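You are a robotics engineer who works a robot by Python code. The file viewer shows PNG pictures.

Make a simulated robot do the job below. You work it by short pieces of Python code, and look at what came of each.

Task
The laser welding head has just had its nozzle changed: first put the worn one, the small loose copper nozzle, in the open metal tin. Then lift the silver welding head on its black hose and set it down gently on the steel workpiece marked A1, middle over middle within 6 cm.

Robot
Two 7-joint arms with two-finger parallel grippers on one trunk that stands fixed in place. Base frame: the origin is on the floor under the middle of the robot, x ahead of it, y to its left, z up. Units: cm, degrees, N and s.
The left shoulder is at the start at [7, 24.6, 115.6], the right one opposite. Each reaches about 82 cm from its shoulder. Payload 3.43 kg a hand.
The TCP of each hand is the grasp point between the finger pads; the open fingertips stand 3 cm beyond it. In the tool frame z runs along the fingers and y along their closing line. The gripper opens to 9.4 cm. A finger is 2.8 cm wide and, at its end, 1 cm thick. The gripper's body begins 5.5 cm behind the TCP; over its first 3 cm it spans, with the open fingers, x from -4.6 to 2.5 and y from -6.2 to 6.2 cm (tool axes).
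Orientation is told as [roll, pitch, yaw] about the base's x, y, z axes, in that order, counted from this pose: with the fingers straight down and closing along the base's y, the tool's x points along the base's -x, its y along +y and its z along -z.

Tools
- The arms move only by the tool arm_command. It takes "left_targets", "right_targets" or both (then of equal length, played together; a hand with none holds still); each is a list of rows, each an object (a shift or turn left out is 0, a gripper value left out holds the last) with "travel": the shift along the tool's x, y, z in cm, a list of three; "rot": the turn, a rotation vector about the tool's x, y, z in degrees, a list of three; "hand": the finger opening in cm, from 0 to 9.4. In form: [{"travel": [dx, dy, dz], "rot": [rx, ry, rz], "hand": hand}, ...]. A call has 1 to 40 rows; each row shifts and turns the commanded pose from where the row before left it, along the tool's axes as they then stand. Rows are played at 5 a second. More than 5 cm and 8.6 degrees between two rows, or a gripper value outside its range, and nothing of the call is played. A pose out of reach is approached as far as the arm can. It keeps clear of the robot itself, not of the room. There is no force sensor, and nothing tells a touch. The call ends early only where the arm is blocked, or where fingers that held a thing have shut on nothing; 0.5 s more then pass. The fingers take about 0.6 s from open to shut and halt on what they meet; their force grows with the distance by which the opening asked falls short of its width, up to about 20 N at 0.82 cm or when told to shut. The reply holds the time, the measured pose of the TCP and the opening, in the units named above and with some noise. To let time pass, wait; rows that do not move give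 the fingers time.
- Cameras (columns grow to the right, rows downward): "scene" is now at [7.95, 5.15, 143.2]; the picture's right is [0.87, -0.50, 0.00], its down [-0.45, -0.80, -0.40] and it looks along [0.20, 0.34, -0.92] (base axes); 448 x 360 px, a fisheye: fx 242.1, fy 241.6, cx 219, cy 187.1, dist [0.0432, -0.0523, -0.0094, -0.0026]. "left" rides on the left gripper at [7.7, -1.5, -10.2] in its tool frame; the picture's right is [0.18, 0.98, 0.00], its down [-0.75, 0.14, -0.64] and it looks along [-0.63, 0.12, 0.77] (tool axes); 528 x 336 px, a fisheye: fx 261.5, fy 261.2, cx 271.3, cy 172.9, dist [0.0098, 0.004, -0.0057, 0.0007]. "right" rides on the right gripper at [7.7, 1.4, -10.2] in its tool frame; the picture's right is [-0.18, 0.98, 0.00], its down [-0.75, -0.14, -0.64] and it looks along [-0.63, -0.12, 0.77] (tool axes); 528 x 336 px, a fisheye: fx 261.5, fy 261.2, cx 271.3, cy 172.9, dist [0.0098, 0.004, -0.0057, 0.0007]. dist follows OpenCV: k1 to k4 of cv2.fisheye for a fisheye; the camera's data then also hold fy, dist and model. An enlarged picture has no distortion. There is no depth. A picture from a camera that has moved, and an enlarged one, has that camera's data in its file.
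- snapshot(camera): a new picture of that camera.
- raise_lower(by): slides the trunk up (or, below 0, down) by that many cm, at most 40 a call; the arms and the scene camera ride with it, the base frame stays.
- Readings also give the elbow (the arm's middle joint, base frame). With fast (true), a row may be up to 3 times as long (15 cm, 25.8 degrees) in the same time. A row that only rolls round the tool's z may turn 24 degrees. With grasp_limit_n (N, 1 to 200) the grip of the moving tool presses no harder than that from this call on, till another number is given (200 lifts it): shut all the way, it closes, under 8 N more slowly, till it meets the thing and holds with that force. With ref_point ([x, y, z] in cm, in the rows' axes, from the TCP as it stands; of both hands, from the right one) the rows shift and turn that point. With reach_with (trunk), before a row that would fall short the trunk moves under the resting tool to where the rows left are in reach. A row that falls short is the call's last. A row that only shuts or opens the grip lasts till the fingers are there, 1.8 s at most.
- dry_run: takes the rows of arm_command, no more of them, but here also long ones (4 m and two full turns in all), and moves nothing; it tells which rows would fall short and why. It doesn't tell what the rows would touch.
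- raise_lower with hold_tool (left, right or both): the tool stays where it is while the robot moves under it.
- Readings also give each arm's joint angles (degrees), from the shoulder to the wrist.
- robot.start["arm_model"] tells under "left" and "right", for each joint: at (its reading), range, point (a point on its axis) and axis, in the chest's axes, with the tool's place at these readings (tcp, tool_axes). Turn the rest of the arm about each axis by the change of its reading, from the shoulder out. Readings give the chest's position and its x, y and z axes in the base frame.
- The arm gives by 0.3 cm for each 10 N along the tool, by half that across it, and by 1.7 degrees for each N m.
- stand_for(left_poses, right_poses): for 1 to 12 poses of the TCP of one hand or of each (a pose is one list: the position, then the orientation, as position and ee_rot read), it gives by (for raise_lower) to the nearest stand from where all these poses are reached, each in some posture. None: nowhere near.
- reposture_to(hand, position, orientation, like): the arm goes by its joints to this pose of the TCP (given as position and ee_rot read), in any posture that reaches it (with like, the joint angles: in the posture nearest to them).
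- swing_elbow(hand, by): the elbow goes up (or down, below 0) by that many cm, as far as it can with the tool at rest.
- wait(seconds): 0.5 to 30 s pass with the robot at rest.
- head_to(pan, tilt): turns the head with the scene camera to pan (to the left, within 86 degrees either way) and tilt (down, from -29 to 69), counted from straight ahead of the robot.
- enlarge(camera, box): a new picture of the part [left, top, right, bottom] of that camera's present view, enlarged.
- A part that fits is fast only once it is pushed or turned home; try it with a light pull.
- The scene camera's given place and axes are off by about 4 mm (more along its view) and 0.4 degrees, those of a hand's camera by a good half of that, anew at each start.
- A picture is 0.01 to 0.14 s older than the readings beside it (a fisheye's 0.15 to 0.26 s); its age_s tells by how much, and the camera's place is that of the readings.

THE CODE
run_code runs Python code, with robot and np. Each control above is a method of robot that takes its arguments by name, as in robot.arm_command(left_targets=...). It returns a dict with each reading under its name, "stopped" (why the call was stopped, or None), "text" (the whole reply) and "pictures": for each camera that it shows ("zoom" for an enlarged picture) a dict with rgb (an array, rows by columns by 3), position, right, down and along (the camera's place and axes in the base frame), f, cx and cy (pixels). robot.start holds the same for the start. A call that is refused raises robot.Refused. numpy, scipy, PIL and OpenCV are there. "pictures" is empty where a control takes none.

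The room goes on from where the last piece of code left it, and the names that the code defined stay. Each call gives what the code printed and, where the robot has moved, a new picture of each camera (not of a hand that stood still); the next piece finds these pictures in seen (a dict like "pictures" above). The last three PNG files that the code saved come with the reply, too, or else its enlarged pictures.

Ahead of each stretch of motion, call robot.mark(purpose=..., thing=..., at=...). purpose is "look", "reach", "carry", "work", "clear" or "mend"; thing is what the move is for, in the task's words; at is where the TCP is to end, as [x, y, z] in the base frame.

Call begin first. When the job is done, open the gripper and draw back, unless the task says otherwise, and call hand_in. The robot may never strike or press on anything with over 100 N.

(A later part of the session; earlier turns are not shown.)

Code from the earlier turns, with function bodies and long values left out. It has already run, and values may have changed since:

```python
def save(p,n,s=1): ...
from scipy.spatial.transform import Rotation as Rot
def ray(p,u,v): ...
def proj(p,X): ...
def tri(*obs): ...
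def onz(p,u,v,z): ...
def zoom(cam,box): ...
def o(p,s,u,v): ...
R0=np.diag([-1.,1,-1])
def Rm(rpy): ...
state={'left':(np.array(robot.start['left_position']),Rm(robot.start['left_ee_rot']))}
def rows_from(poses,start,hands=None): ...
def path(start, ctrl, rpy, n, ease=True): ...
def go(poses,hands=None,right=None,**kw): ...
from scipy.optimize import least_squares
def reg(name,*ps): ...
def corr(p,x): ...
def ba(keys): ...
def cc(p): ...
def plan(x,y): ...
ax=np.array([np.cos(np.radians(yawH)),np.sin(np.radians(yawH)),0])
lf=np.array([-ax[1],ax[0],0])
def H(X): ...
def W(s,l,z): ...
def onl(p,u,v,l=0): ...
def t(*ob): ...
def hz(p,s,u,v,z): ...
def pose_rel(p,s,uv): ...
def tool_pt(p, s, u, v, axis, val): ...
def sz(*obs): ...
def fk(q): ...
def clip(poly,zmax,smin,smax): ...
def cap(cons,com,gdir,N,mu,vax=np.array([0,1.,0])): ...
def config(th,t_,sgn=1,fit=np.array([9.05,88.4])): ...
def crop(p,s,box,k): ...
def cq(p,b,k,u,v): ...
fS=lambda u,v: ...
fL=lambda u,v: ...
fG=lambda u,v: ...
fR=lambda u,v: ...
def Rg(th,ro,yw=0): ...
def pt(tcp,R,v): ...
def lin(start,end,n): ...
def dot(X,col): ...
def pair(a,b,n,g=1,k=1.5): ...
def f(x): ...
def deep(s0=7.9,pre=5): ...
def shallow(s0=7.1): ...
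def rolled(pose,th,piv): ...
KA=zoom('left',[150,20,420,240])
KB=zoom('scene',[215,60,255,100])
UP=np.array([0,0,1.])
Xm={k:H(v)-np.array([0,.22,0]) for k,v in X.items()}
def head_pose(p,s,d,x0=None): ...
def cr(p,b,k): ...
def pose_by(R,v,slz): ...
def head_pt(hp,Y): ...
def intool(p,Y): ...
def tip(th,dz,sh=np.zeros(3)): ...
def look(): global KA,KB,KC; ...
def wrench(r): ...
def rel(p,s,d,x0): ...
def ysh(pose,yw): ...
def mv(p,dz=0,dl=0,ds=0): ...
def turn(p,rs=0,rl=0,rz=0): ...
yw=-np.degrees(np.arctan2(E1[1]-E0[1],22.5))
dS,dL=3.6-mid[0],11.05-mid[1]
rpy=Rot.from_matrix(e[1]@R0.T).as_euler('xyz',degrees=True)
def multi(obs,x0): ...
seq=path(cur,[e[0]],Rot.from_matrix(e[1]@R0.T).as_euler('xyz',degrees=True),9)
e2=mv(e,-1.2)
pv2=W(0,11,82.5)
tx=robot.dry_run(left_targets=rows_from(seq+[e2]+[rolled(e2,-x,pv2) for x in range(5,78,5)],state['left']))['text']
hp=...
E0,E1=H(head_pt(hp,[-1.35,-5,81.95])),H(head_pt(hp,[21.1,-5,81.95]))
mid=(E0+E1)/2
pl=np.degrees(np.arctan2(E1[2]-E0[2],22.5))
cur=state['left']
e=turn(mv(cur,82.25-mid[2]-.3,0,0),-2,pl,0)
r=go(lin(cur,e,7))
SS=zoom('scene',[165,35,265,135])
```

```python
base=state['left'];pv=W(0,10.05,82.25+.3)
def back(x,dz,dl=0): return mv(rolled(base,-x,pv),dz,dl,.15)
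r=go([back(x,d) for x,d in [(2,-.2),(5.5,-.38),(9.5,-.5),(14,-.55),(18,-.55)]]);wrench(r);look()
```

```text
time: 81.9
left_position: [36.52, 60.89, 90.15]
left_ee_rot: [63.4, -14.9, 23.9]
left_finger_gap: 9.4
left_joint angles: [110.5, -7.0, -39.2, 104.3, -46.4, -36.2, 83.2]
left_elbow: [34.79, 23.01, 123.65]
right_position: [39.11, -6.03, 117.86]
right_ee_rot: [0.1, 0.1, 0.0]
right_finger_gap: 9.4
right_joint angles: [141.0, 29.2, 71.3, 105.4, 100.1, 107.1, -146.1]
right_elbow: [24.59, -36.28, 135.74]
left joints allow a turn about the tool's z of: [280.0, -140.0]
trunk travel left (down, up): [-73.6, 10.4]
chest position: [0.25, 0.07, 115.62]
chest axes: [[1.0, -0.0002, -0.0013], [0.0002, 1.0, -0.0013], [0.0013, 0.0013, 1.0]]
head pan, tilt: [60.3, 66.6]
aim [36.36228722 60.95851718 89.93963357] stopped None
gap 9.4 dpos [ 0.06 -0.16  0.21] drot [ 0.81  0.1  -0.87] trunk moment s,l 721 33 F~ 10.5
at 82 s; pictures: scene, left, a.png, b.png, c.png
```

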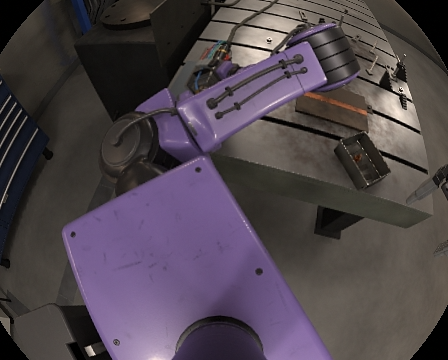

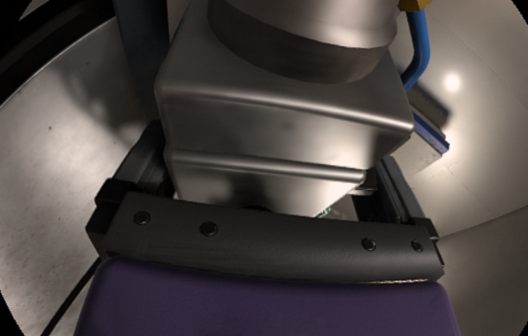

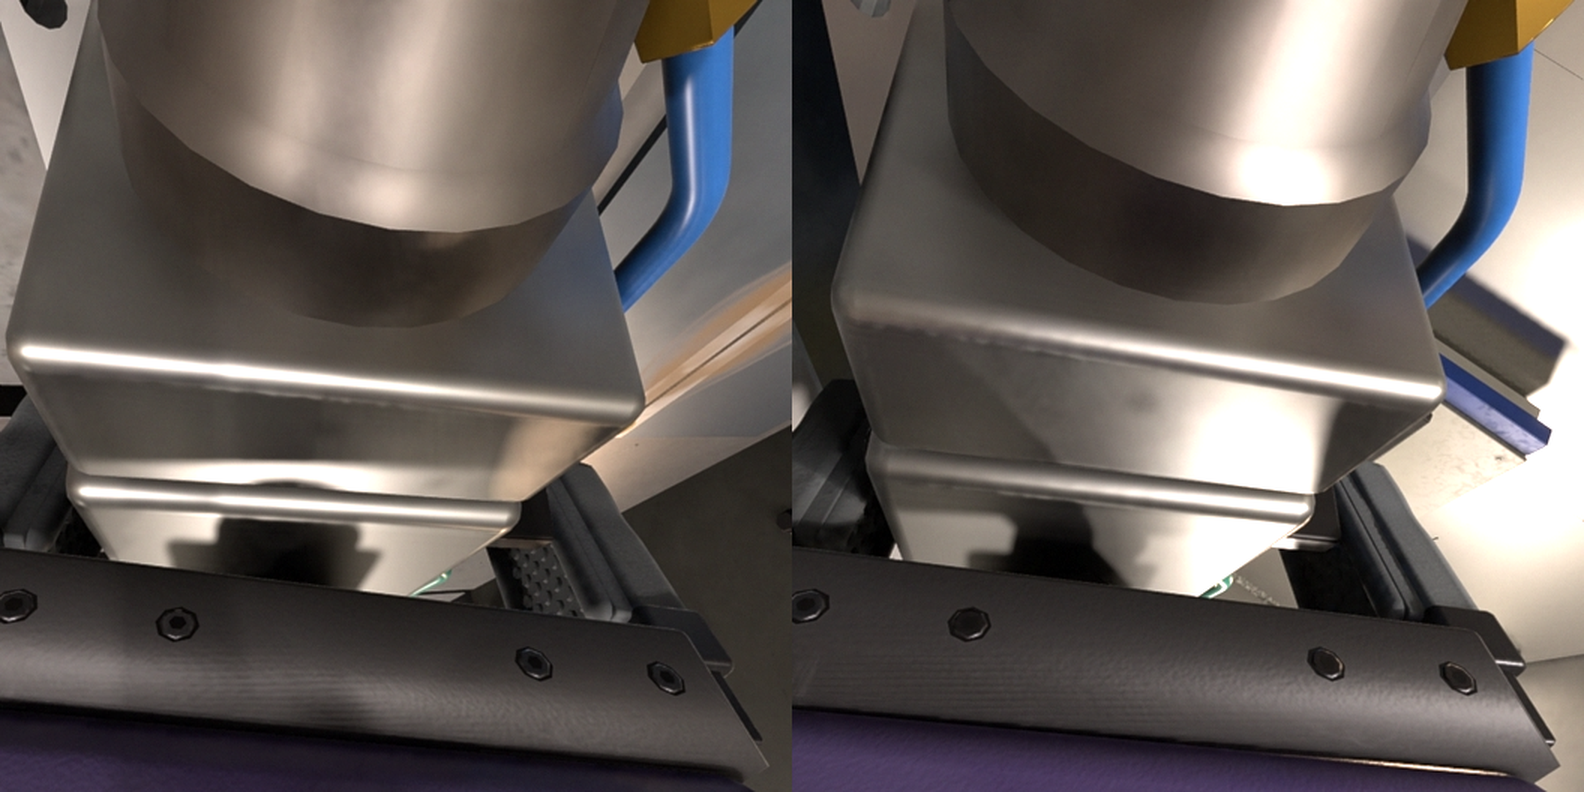

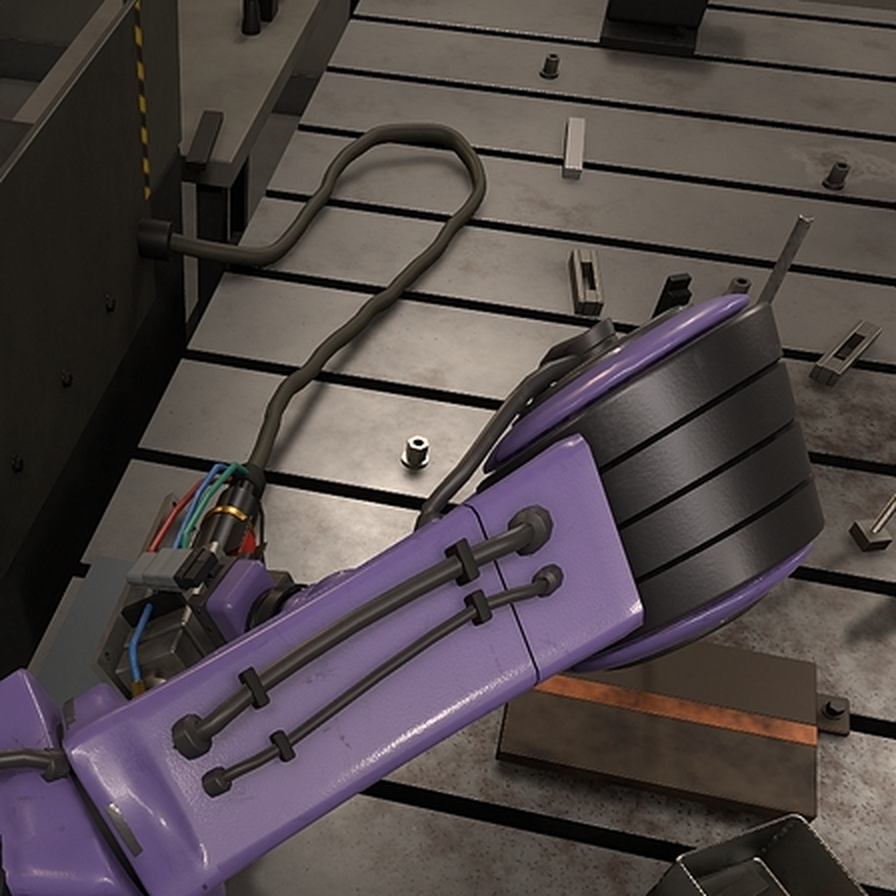

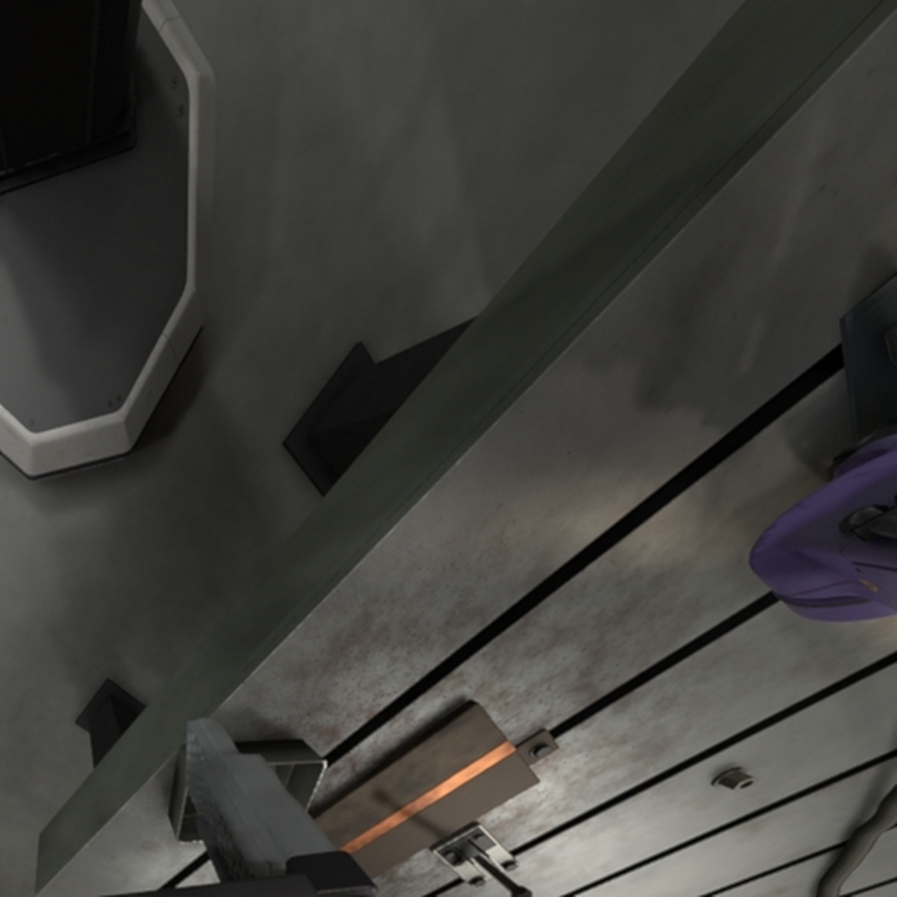

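```python
r=go([back(x,-.55,-.1) for x in (21.5,26,30.5,35,39.5,44,47.5)]);wrench(r);look()
```

```text
time: 84.1
left_position: [33.78, 63.65, 89.9]
left_ee_rot: [33.3, -24.2, 33.8]
left_finger_gap: 9.4
left_joint angles: [130.4, 11.8, -41.9, 113.2, -95.0, -11.6, 108.0]
left_elbow: [29.99, 32.05, 132.08]
right_position: [39.05, -5.75, 117.9]
right_ee_rot: [0.2, 0.0, 0.1]
right_finger_gap: 9.4
right_joint angles: [141.1, 29.2, 71.4, 105.3, 100.1, 107.3, -146.2]
right_elbow: [24.93, -36.29, 135.77]
left joints allow a turn about the tool's z of: [270.0, -230.0]
trunk travel left (down, up): [-73.6, 10.4]
chest position: [0.02, 0.2, 115.52]
chest axes: [[1.0, -0.0002, -0.0004], [0.0002, 1.0, -0.0017], [0.0004, 0.0017, 1.0]]
head pan, tilt: [60.3, 66.6]
aim [33.59714256 63.71532472 89.270957  ] stopped None
gap 9.4 dpos [ 0.08 -0.18  0.63] drot [ 0.55 -1.19 -0.99] trunk moment s,l 550 480 F~ 8.0
at 84 s; pictures: scene, left, a.png, b.png, c.png
```

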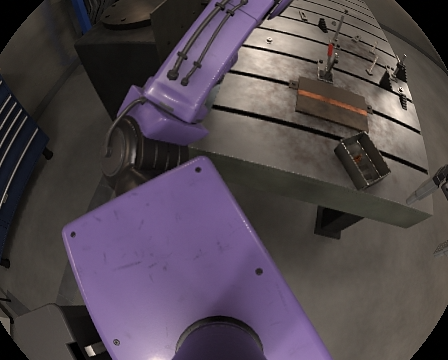

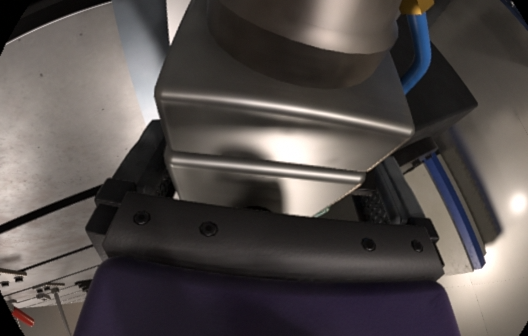

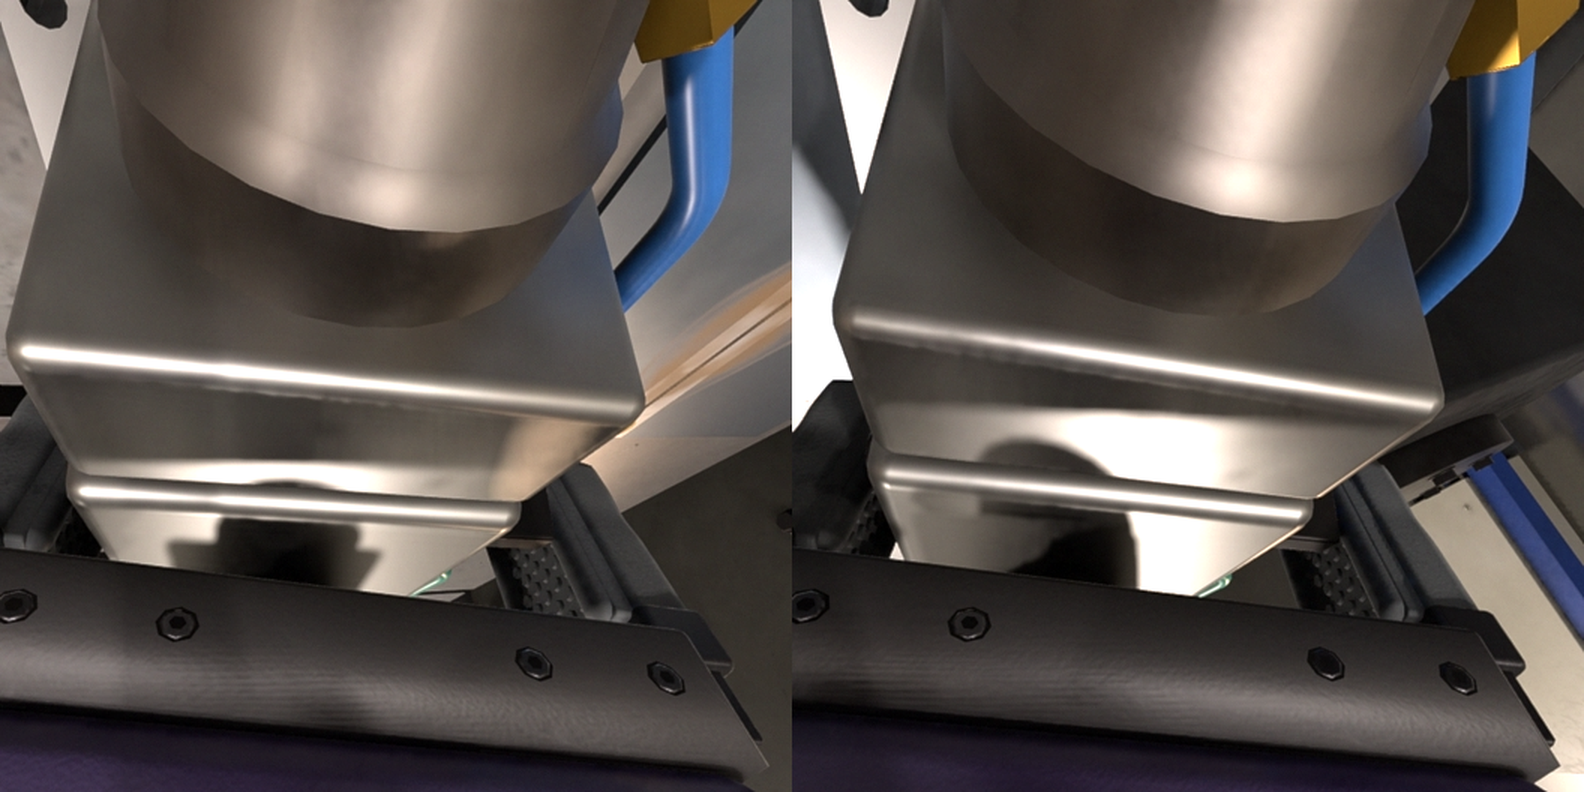

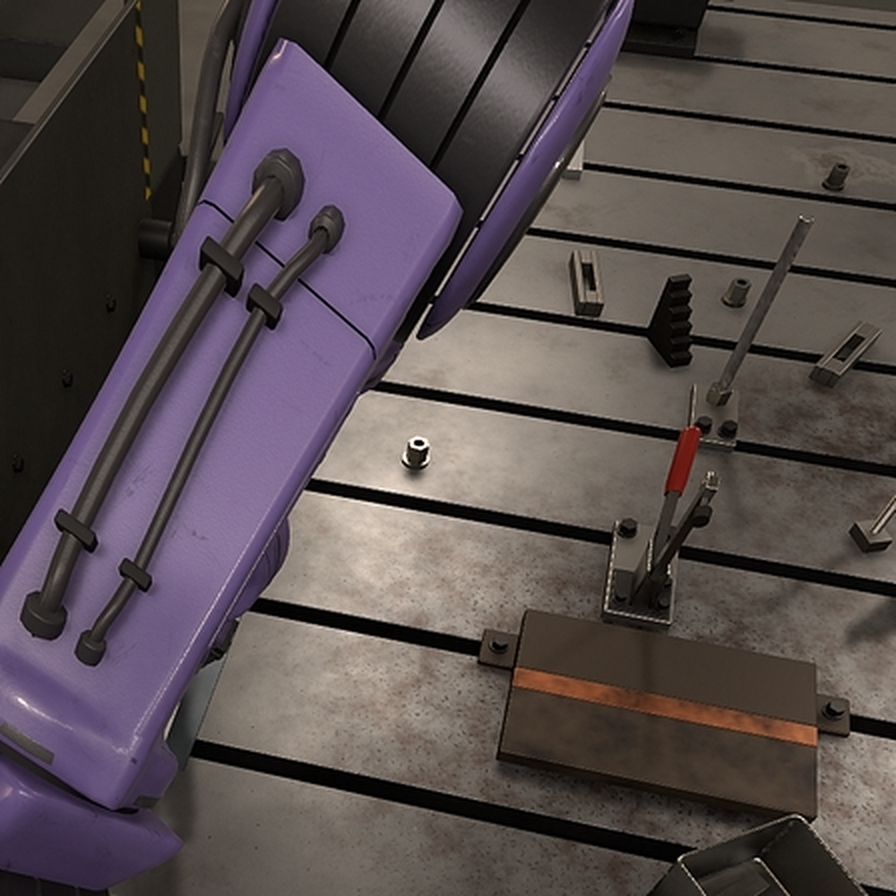

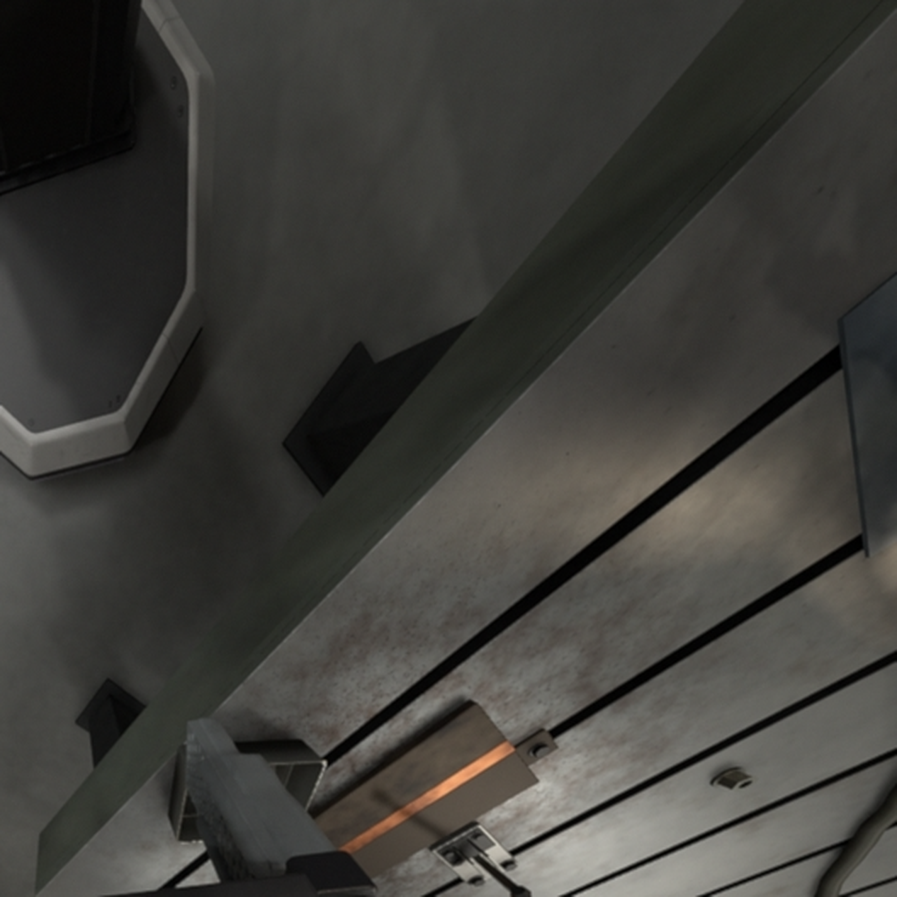

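```python
def rollof(R): return np.degrees(np.arctan2(R[2,1],R[:,1]@lf))
ro=rollof(Rm(r['left_ee_rot']));xe=47.5+ro-4.3;print(ro,xe)
xs=list(np.linspace(50.5,xe-6,6))+[xe-4.3,xe-3,xe-2,xe-1,xe]
seq=[back(x,-.55,-.1) for x in xs]
tx=robot.dry_run(left_targets=rows_from(seq,state['left']))['text'];print(tx)
if 'every row' in tx:
    r=go(seq);wrench(r);look();print(rollof(Rm(r['left_ee_rot'])),H(r['left_position']))
```

```text
30.105502899633375 73.30550289963338
every row is in reach
time: 86.8
left_position: [31.74, 65.55, 87.95]
left_ee_rot: [5.6, -26.9, 45.8]
left_finger_gap: 9.36
left_joint angles: [156.1, 39.0, -50.1, 111.1, -147.2, -4.5, 135.3]
left_elbow: [17.29, 44.56, 134.3]
right_position: [39.15, -6.05, 117.91]
right_ee_rot: [0.2, 0.1, 0.1]
right_finger_gap: 9.4
right_joint angles: [141.1, 29.2, 71.4, 105.3, 100.1, 107.3, -146.2]
right_elbow: [24.93, -36.29, 135.77]
left joints allow a turn about the tool's z of: [320.0, -280.0]
trunk travel left (down, up): [-73.6, 10.4]
chest position: [-0.06, -0.0, 115.57]
chest axes: [[1.0, -0.0006, -0.0007], [0.0006, 1.0, -0.0002], [0.0007, 0.0002, 1.0]]
head pan, tilt: [60.3, 66.6]
aim [31.58673671 65.71966905 87.12142335] stopped None
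gap 9.36 dpos [-0.01 -0.23  0.83] drot [ 1.27 -1.85 -0.45] trunk moment s,l 137 -138 F~ 2.0
5.000453015089024 [-0.4  15.83 87.95]
at 87 s; pictures: scene, left, a.png, b.png, c.png
```

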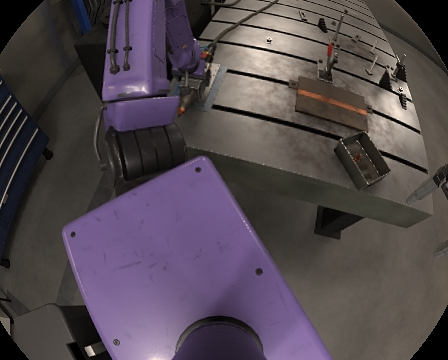

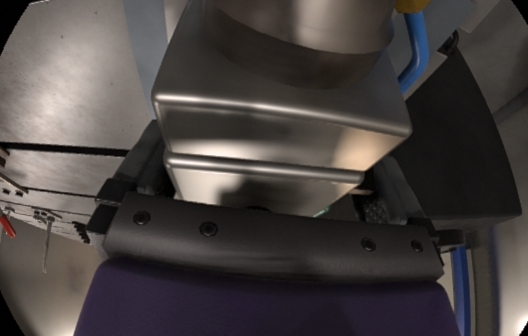

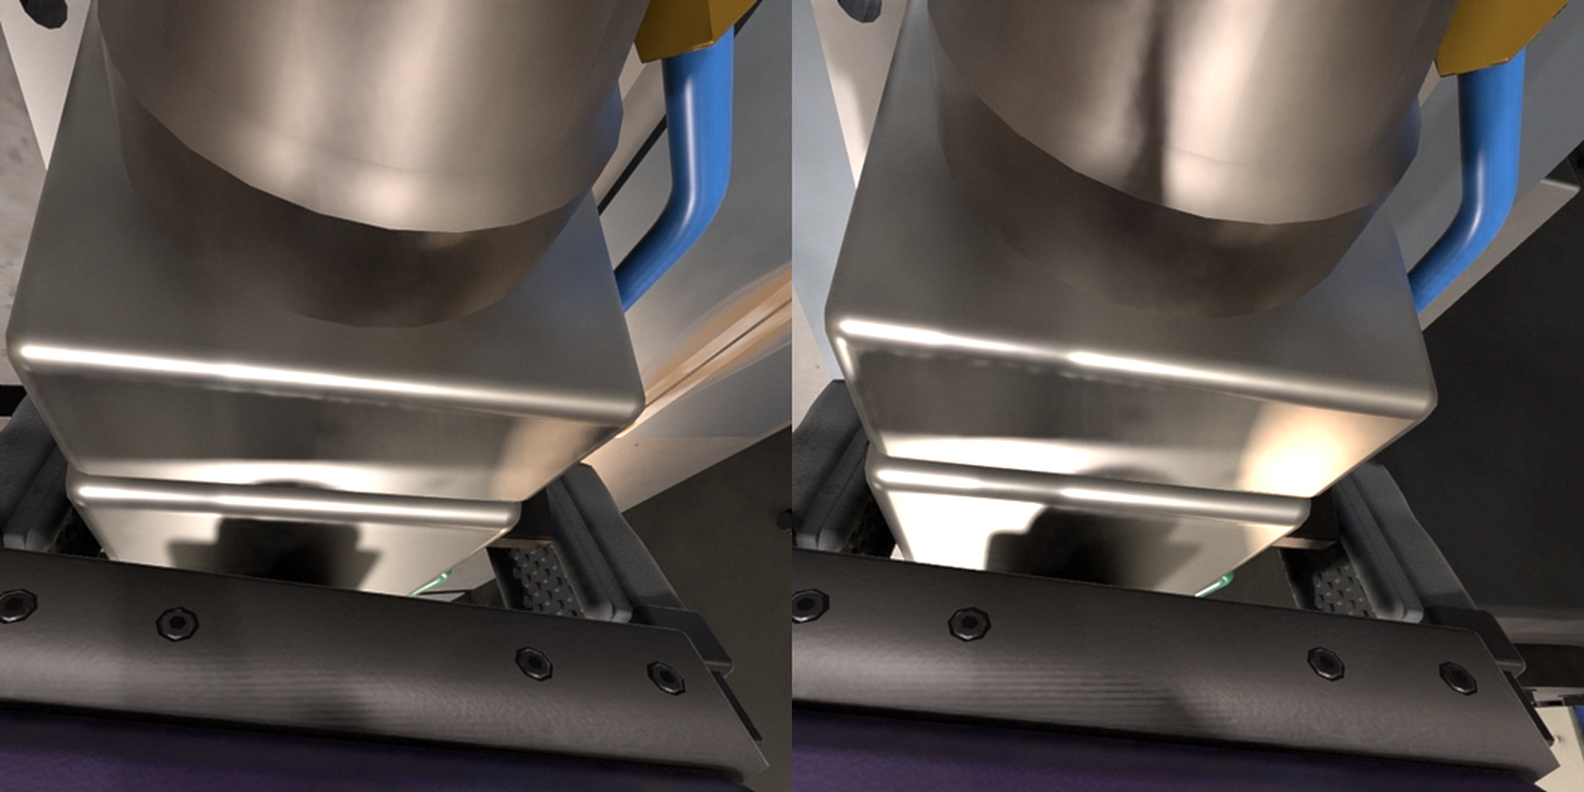

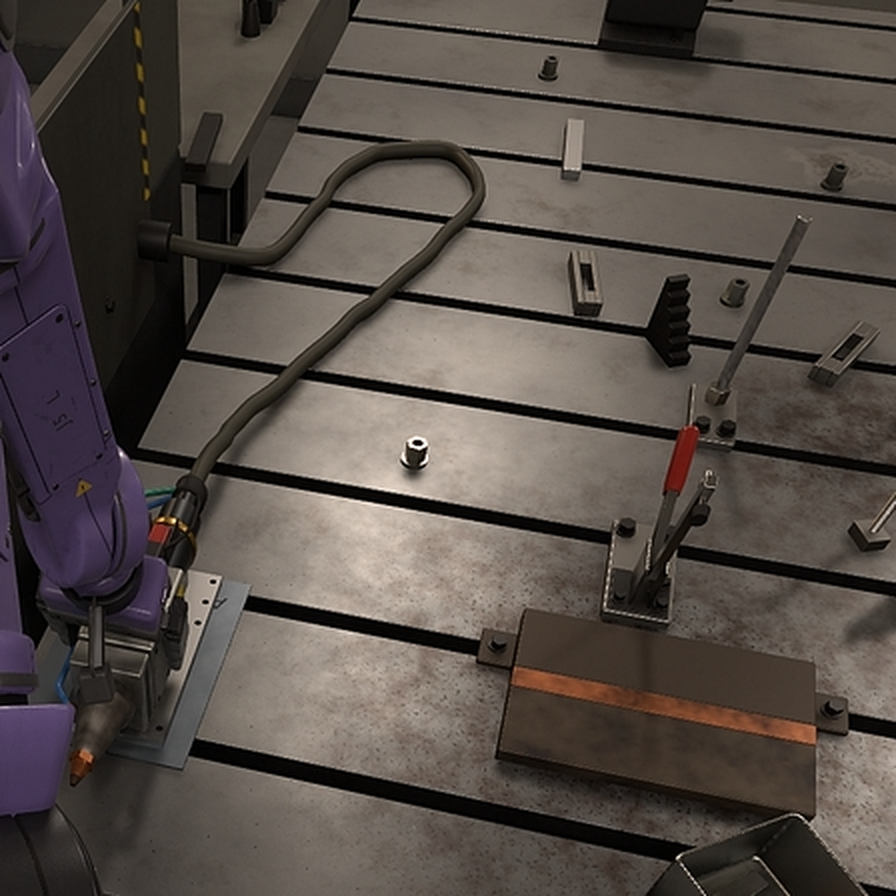

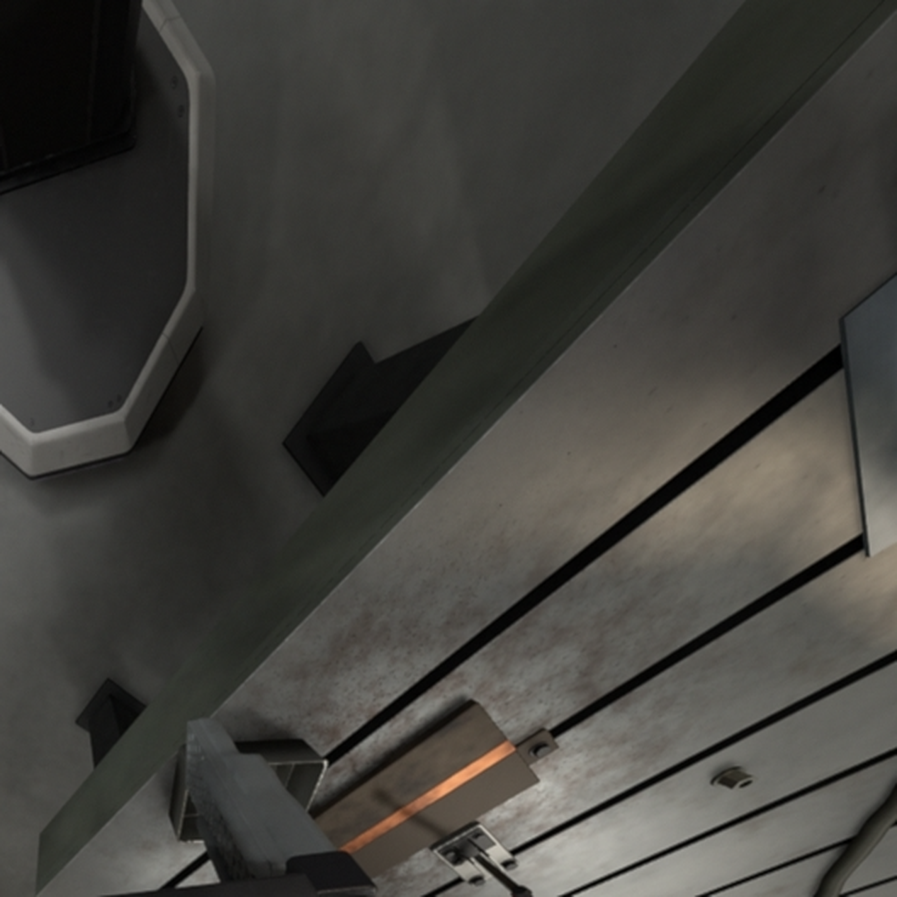

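```python
SS=zoom('scene',[170,55,240,125]);reg('scene',SS,KB);reg('left',KA);save(SS,'c.png',2.2)
hp=multi([(KA,1.5,dict(fbRf=(847-792,325),fbLf=(1421-792,408),bR=(880-792,472),bL=(1300-792,514),bro=(1336-792,541))),
 (KB,2,dict(tip=(73,784),hRR=(213,581),hFR=(156,744)))],[-6,15,0,0,0,0])
Rmm=Rm(r['left_ee_rot']);print((np.array([ax,lf,UP])@Rmm).round(3))
```

```text
(array([-6.83, 15.2 ,  0.12,  3.53,  0.54,  0.67]), np.float64(1.17)) edge [-8.18 10.09 82.15] [14.27 10.36 81.95]
[[-0.892 -0.057  0.449]
 [-0.011  0.995  0.103]
 [-0.452  0.087 -0.888]]
at 87 s; pictures: c.png
```

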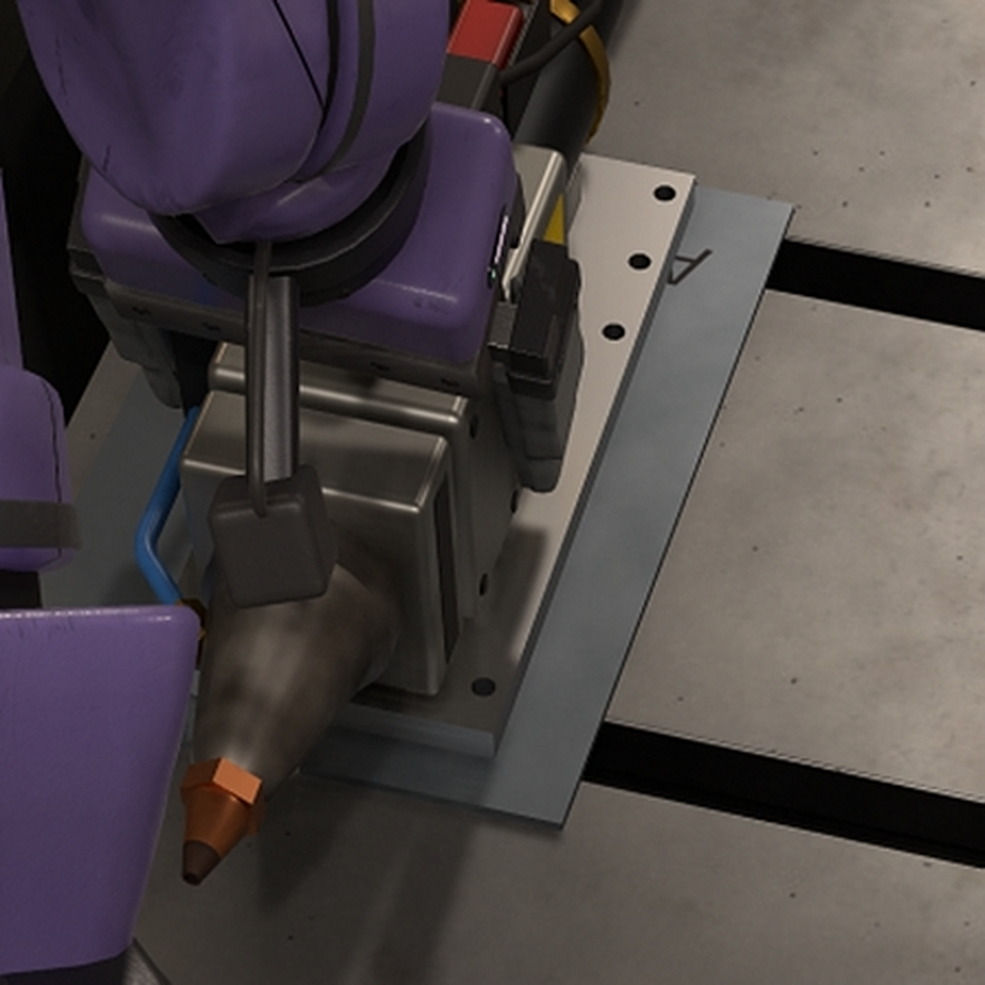

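```python
hp=multi([(KA,1.5,dict(fbRf=(847-792,325),fbLf=(1421-792,408),bR=(880-792,472),bL=(1300-792,514),bro=(1336-792,541))),
 (SS,2.2,dict(tip=(193,881),hRR=(665,192),hFR=(483,686),cFRb=(491,757),fbRf=(419,508),fbLf=(186,463),bR=(455,421),bL=(216,377)))],[-6,15,0,0,0,0])
print('front top edge of base',[hz(SS,2.2,*q,83.0) for q in [(494,735),(352,704),(696,175),(582,153)]])
print('plate corners',[hz(SS,2.2,*q,82.25) for q in [(561,824),(794,207),(310,771)]])
print('middle',H(head_pt(hp,[8.5,0,86])))
```

```text
(array([-6.62, 15.13,  0.24,  2.16,  0.28,  1.15]), np.float64(0.24)) edge [-7.97  9.94 82.23] [14.48 10.39 82.13]
front top edge of base [array([-8.17,  9.78, 83.  ]), array([-8.17, 13.86, 83.  ]), array([14.36, 10.27, 83.  ]), array([14.36, 13.87, 83.  ])]
plate corners [array([-10.01,   7.35,  82.25]), array([14.73,  7.25, 82.25]), array([-10.08,  14.54,  82.25])]
middle [ 1.8  14.98 86.42]
at 87 s; pictures: none, as the robot has not moved
```

```python
cur=state['left'];e=turn(mv(cur,0.0,0.1,0),-4.2,0,-0.8)
r=go(lin(cur,e,5));wrench(r);print(rollof(Rm(r['left_ee_rot'])),H(r['left_position']))
S9=zoom('scene',[170,55,240,125]);reg('scene',S9);pair(SS,S9,'b.png',1,1.9);A9=zoom('left',[150,20,440,260]);pair(KA,A9,'a.png',1.5,1.5)
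```

```text
time: 88.2
left_position: [31.42, 65.76, 87.77]
left_ee_rot: [1.7, -26.8, 46.5]
left_finger_gap: 9.31
left_joint angles: [161.4, 42.2, -52.9, 110.5, -149.7, -2.1, 132.5]
left_elbow: [14.85, 45.98, 133.84]
right_position: [39.04, -5.94, 118.0]
right_ee_rot: [0.2, 0.1, 0.1]
right_finger_gap: 9.4
right_joint angles: [141.1, 29.2, 71.4, 105.3, 100.1, 107.3, -146.2]
right_elbow: [24.93, -36.29, 135.77]
left joints allow a turn about the tool's z of: [310.0, -260.0]
trunk travel left (down, up): [-73.5, 10.5]
chest position: [0.04, 0.09, 115.54]
chest axes: [[1.0, 0.0, -0.0007], [0.0, 1.0, -0.0008], [0.0007, 0.0008, 1.0]]
head pan, tilt: [60.3, 66.6]
aim [31.51591935 65.79027289 87.12142335] stopped None
gap 9.31 dpos [-0.09  0.05  0.65] drot [ 1.96 -1.88 -0.58] trunk moment s,l 343 68 F~ 5.0
1.5184492406955854 [-0.48 16.21 87.77]
at 88 s; pictures: scene, left, b.png, a.png
```

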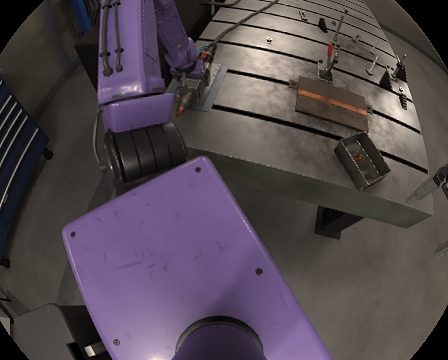

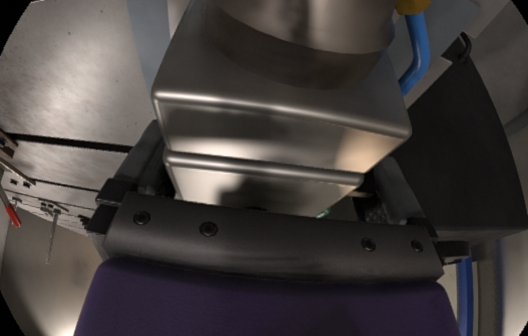

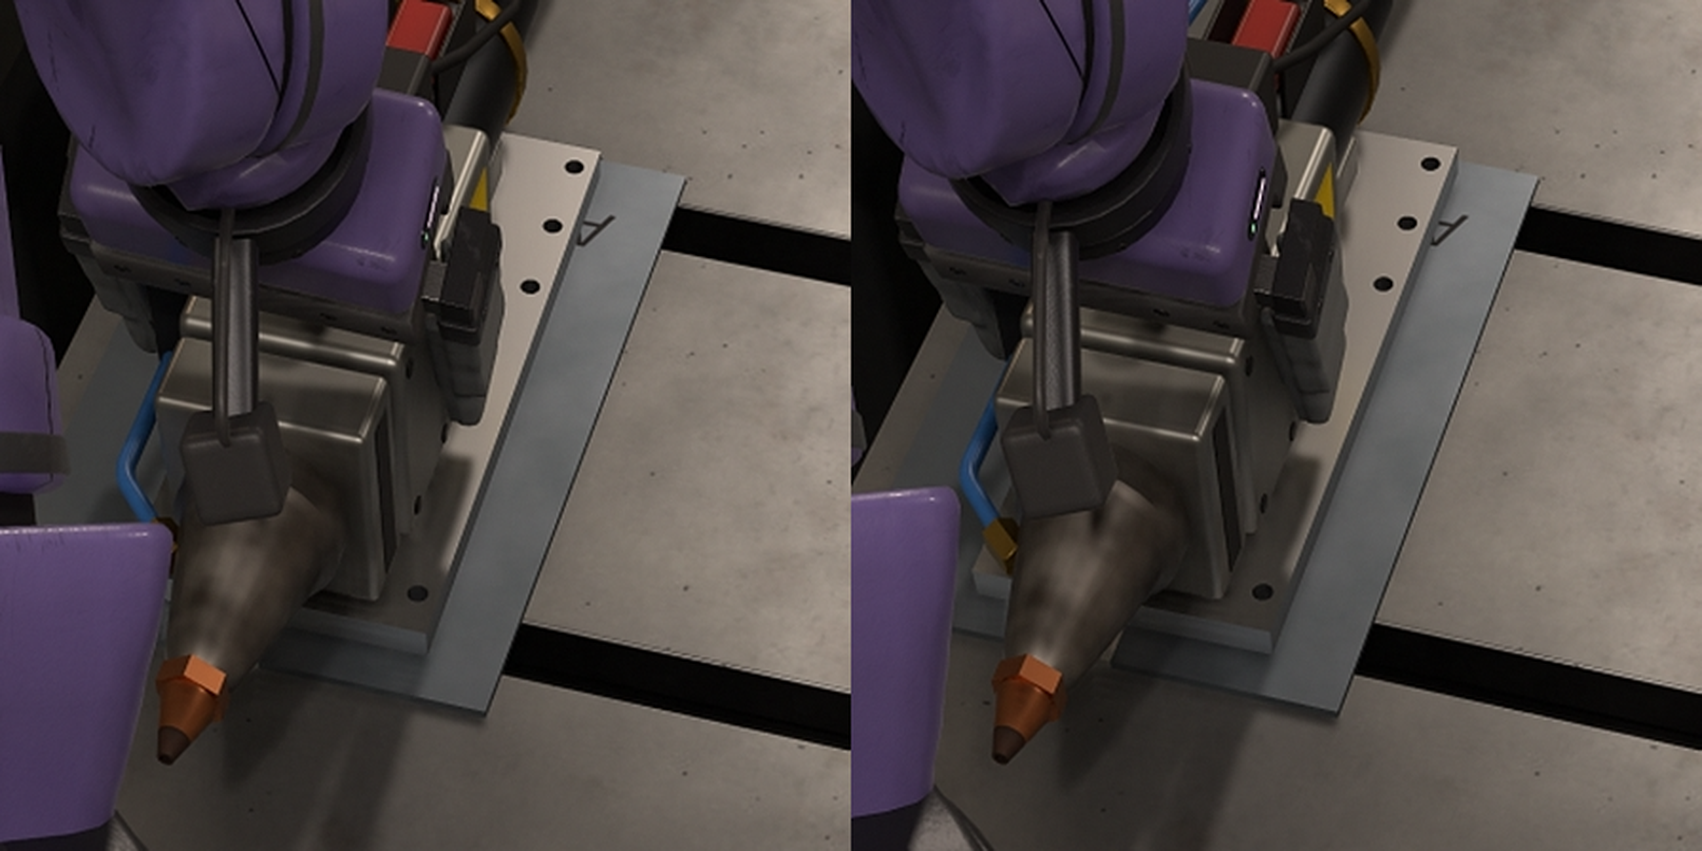

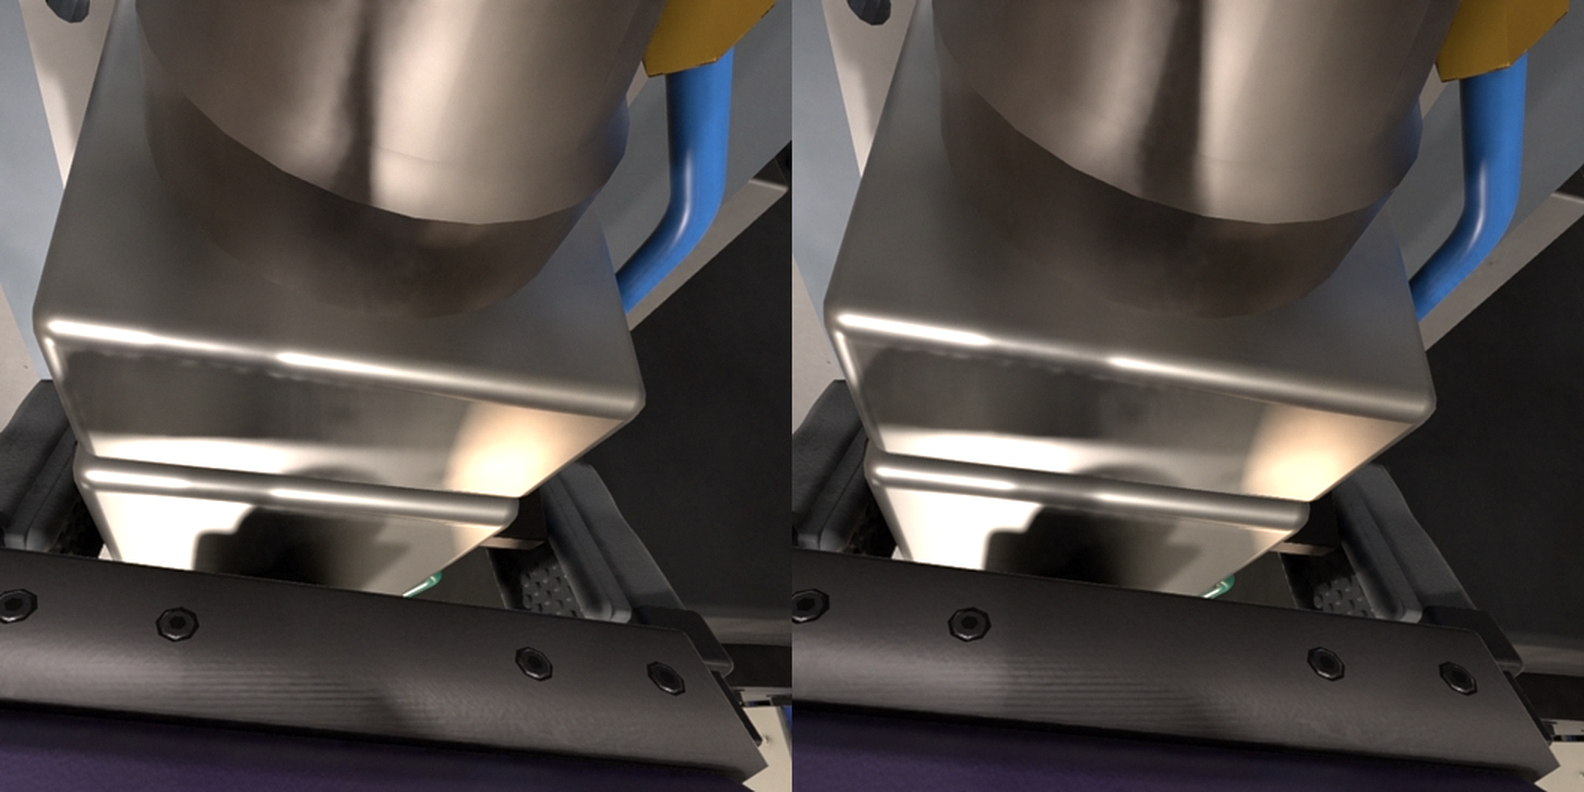

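```python
reg('left',A9)
hp=multi([(A9,1.5,dict(fbRf=(846-792,320),fbLf=(1420-792,411),bR=(879-792,469),bL=(1299-792,516),bro=(1335-792,545))),
 (S9,1.9,dict(tip=(1002-851,761),hRR=(1430-851,163),hFR=(1262-851,592),cFRb=(1270-851,653),cFLt=(973-851,572),cFLb=(977-851,594),fbRf=(1199-851,436),fbLf=(1000-851,404)))],[-6,15,0,0,0,0])
print([hz(S9,1.9,*q,83.0) for q in [(1272-851,633),(973-851,572),(1457-851,148)]])
if abs(hp[0][3])<1.3:
    robot.mark(purpose='clear',thing='silver welding head on workpiece A1',at=W(-3,13,107).round(1).tolist())
    cur=state['left'];e=turn(mv(cur,.55,0,0),0,-1,0)
    r=go([cur,cur]+lin(cur,e,2),hands=[9.4,None,None,None]);wrench(r);print(rollof(Rm(r['left_ee_rot'])),H(r['left_position']))
    S10=zoom('scene',[170,55,240,125]);pair(S9,S10,'b.png',1,1.9);A10=zoom('left',[150,20,440,260]);pair(A9,A10,'a.png',1.5,1.5)
```

```text
(array([-6.75, 15.12,  0.39, -0.66,  0.31,  0.4 ]), np.float64(0.23)) edge [-8.1  10.06 82.39] [14.35 10.21 82.27]
[array([-8.15, 10.04, 83.  ]), array([-8.31, 20.03, 83.  ]), array([14.53, 10.22, 83.  ])]
time: 89.5
left_position: [31.39, 65.56, 87.38]
left_ee_rot: [-0.5, -25.8, 47.5]
left_finger_gap: 9.38
left_joint angles: [161.9, 43.5, -53.4, 109.2, -149.6, 0.6, 131.0]
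left_elbow: [14.66, 46.21, 133.57]
right_position: [39.01, -5.95, 118.03]
right_ee_rot: [0.2, 0.0, 0.1]
right_finger_gap: 9.4
right_joint angles: [141.1, 29.2, 71.4, 105.2, 100.1, 107.3, -146.3]
right_elbow: [24.93, -36.29, 135.77]
left joints allow a turn about the tool's z of: [310.0, -350.0]
trunk travel left (down, up): [-73.5, 10.5]
chest position: [-0.0, 0.07, 115.53]
chest axes: [[1.0, 0.0, -0.0003], [0.0, 1.0, -0.0006], [0.0003, 0.0006, 1.0]]
head pan, tilt: [60.3, 66.6]
aim [31.51591935 65.79027289 87.67142335] stopped None
gap 9.38 dpos [-0.25 -0.07 -0.29] drot [-0.05  0.04 -0.54] trunk moment s,l 138 137 F~ 2.0
-0.45048909373231605 [-0.64 16.09 87.38]
at 89 s; pictures: scene, left, b.png, a.png
```

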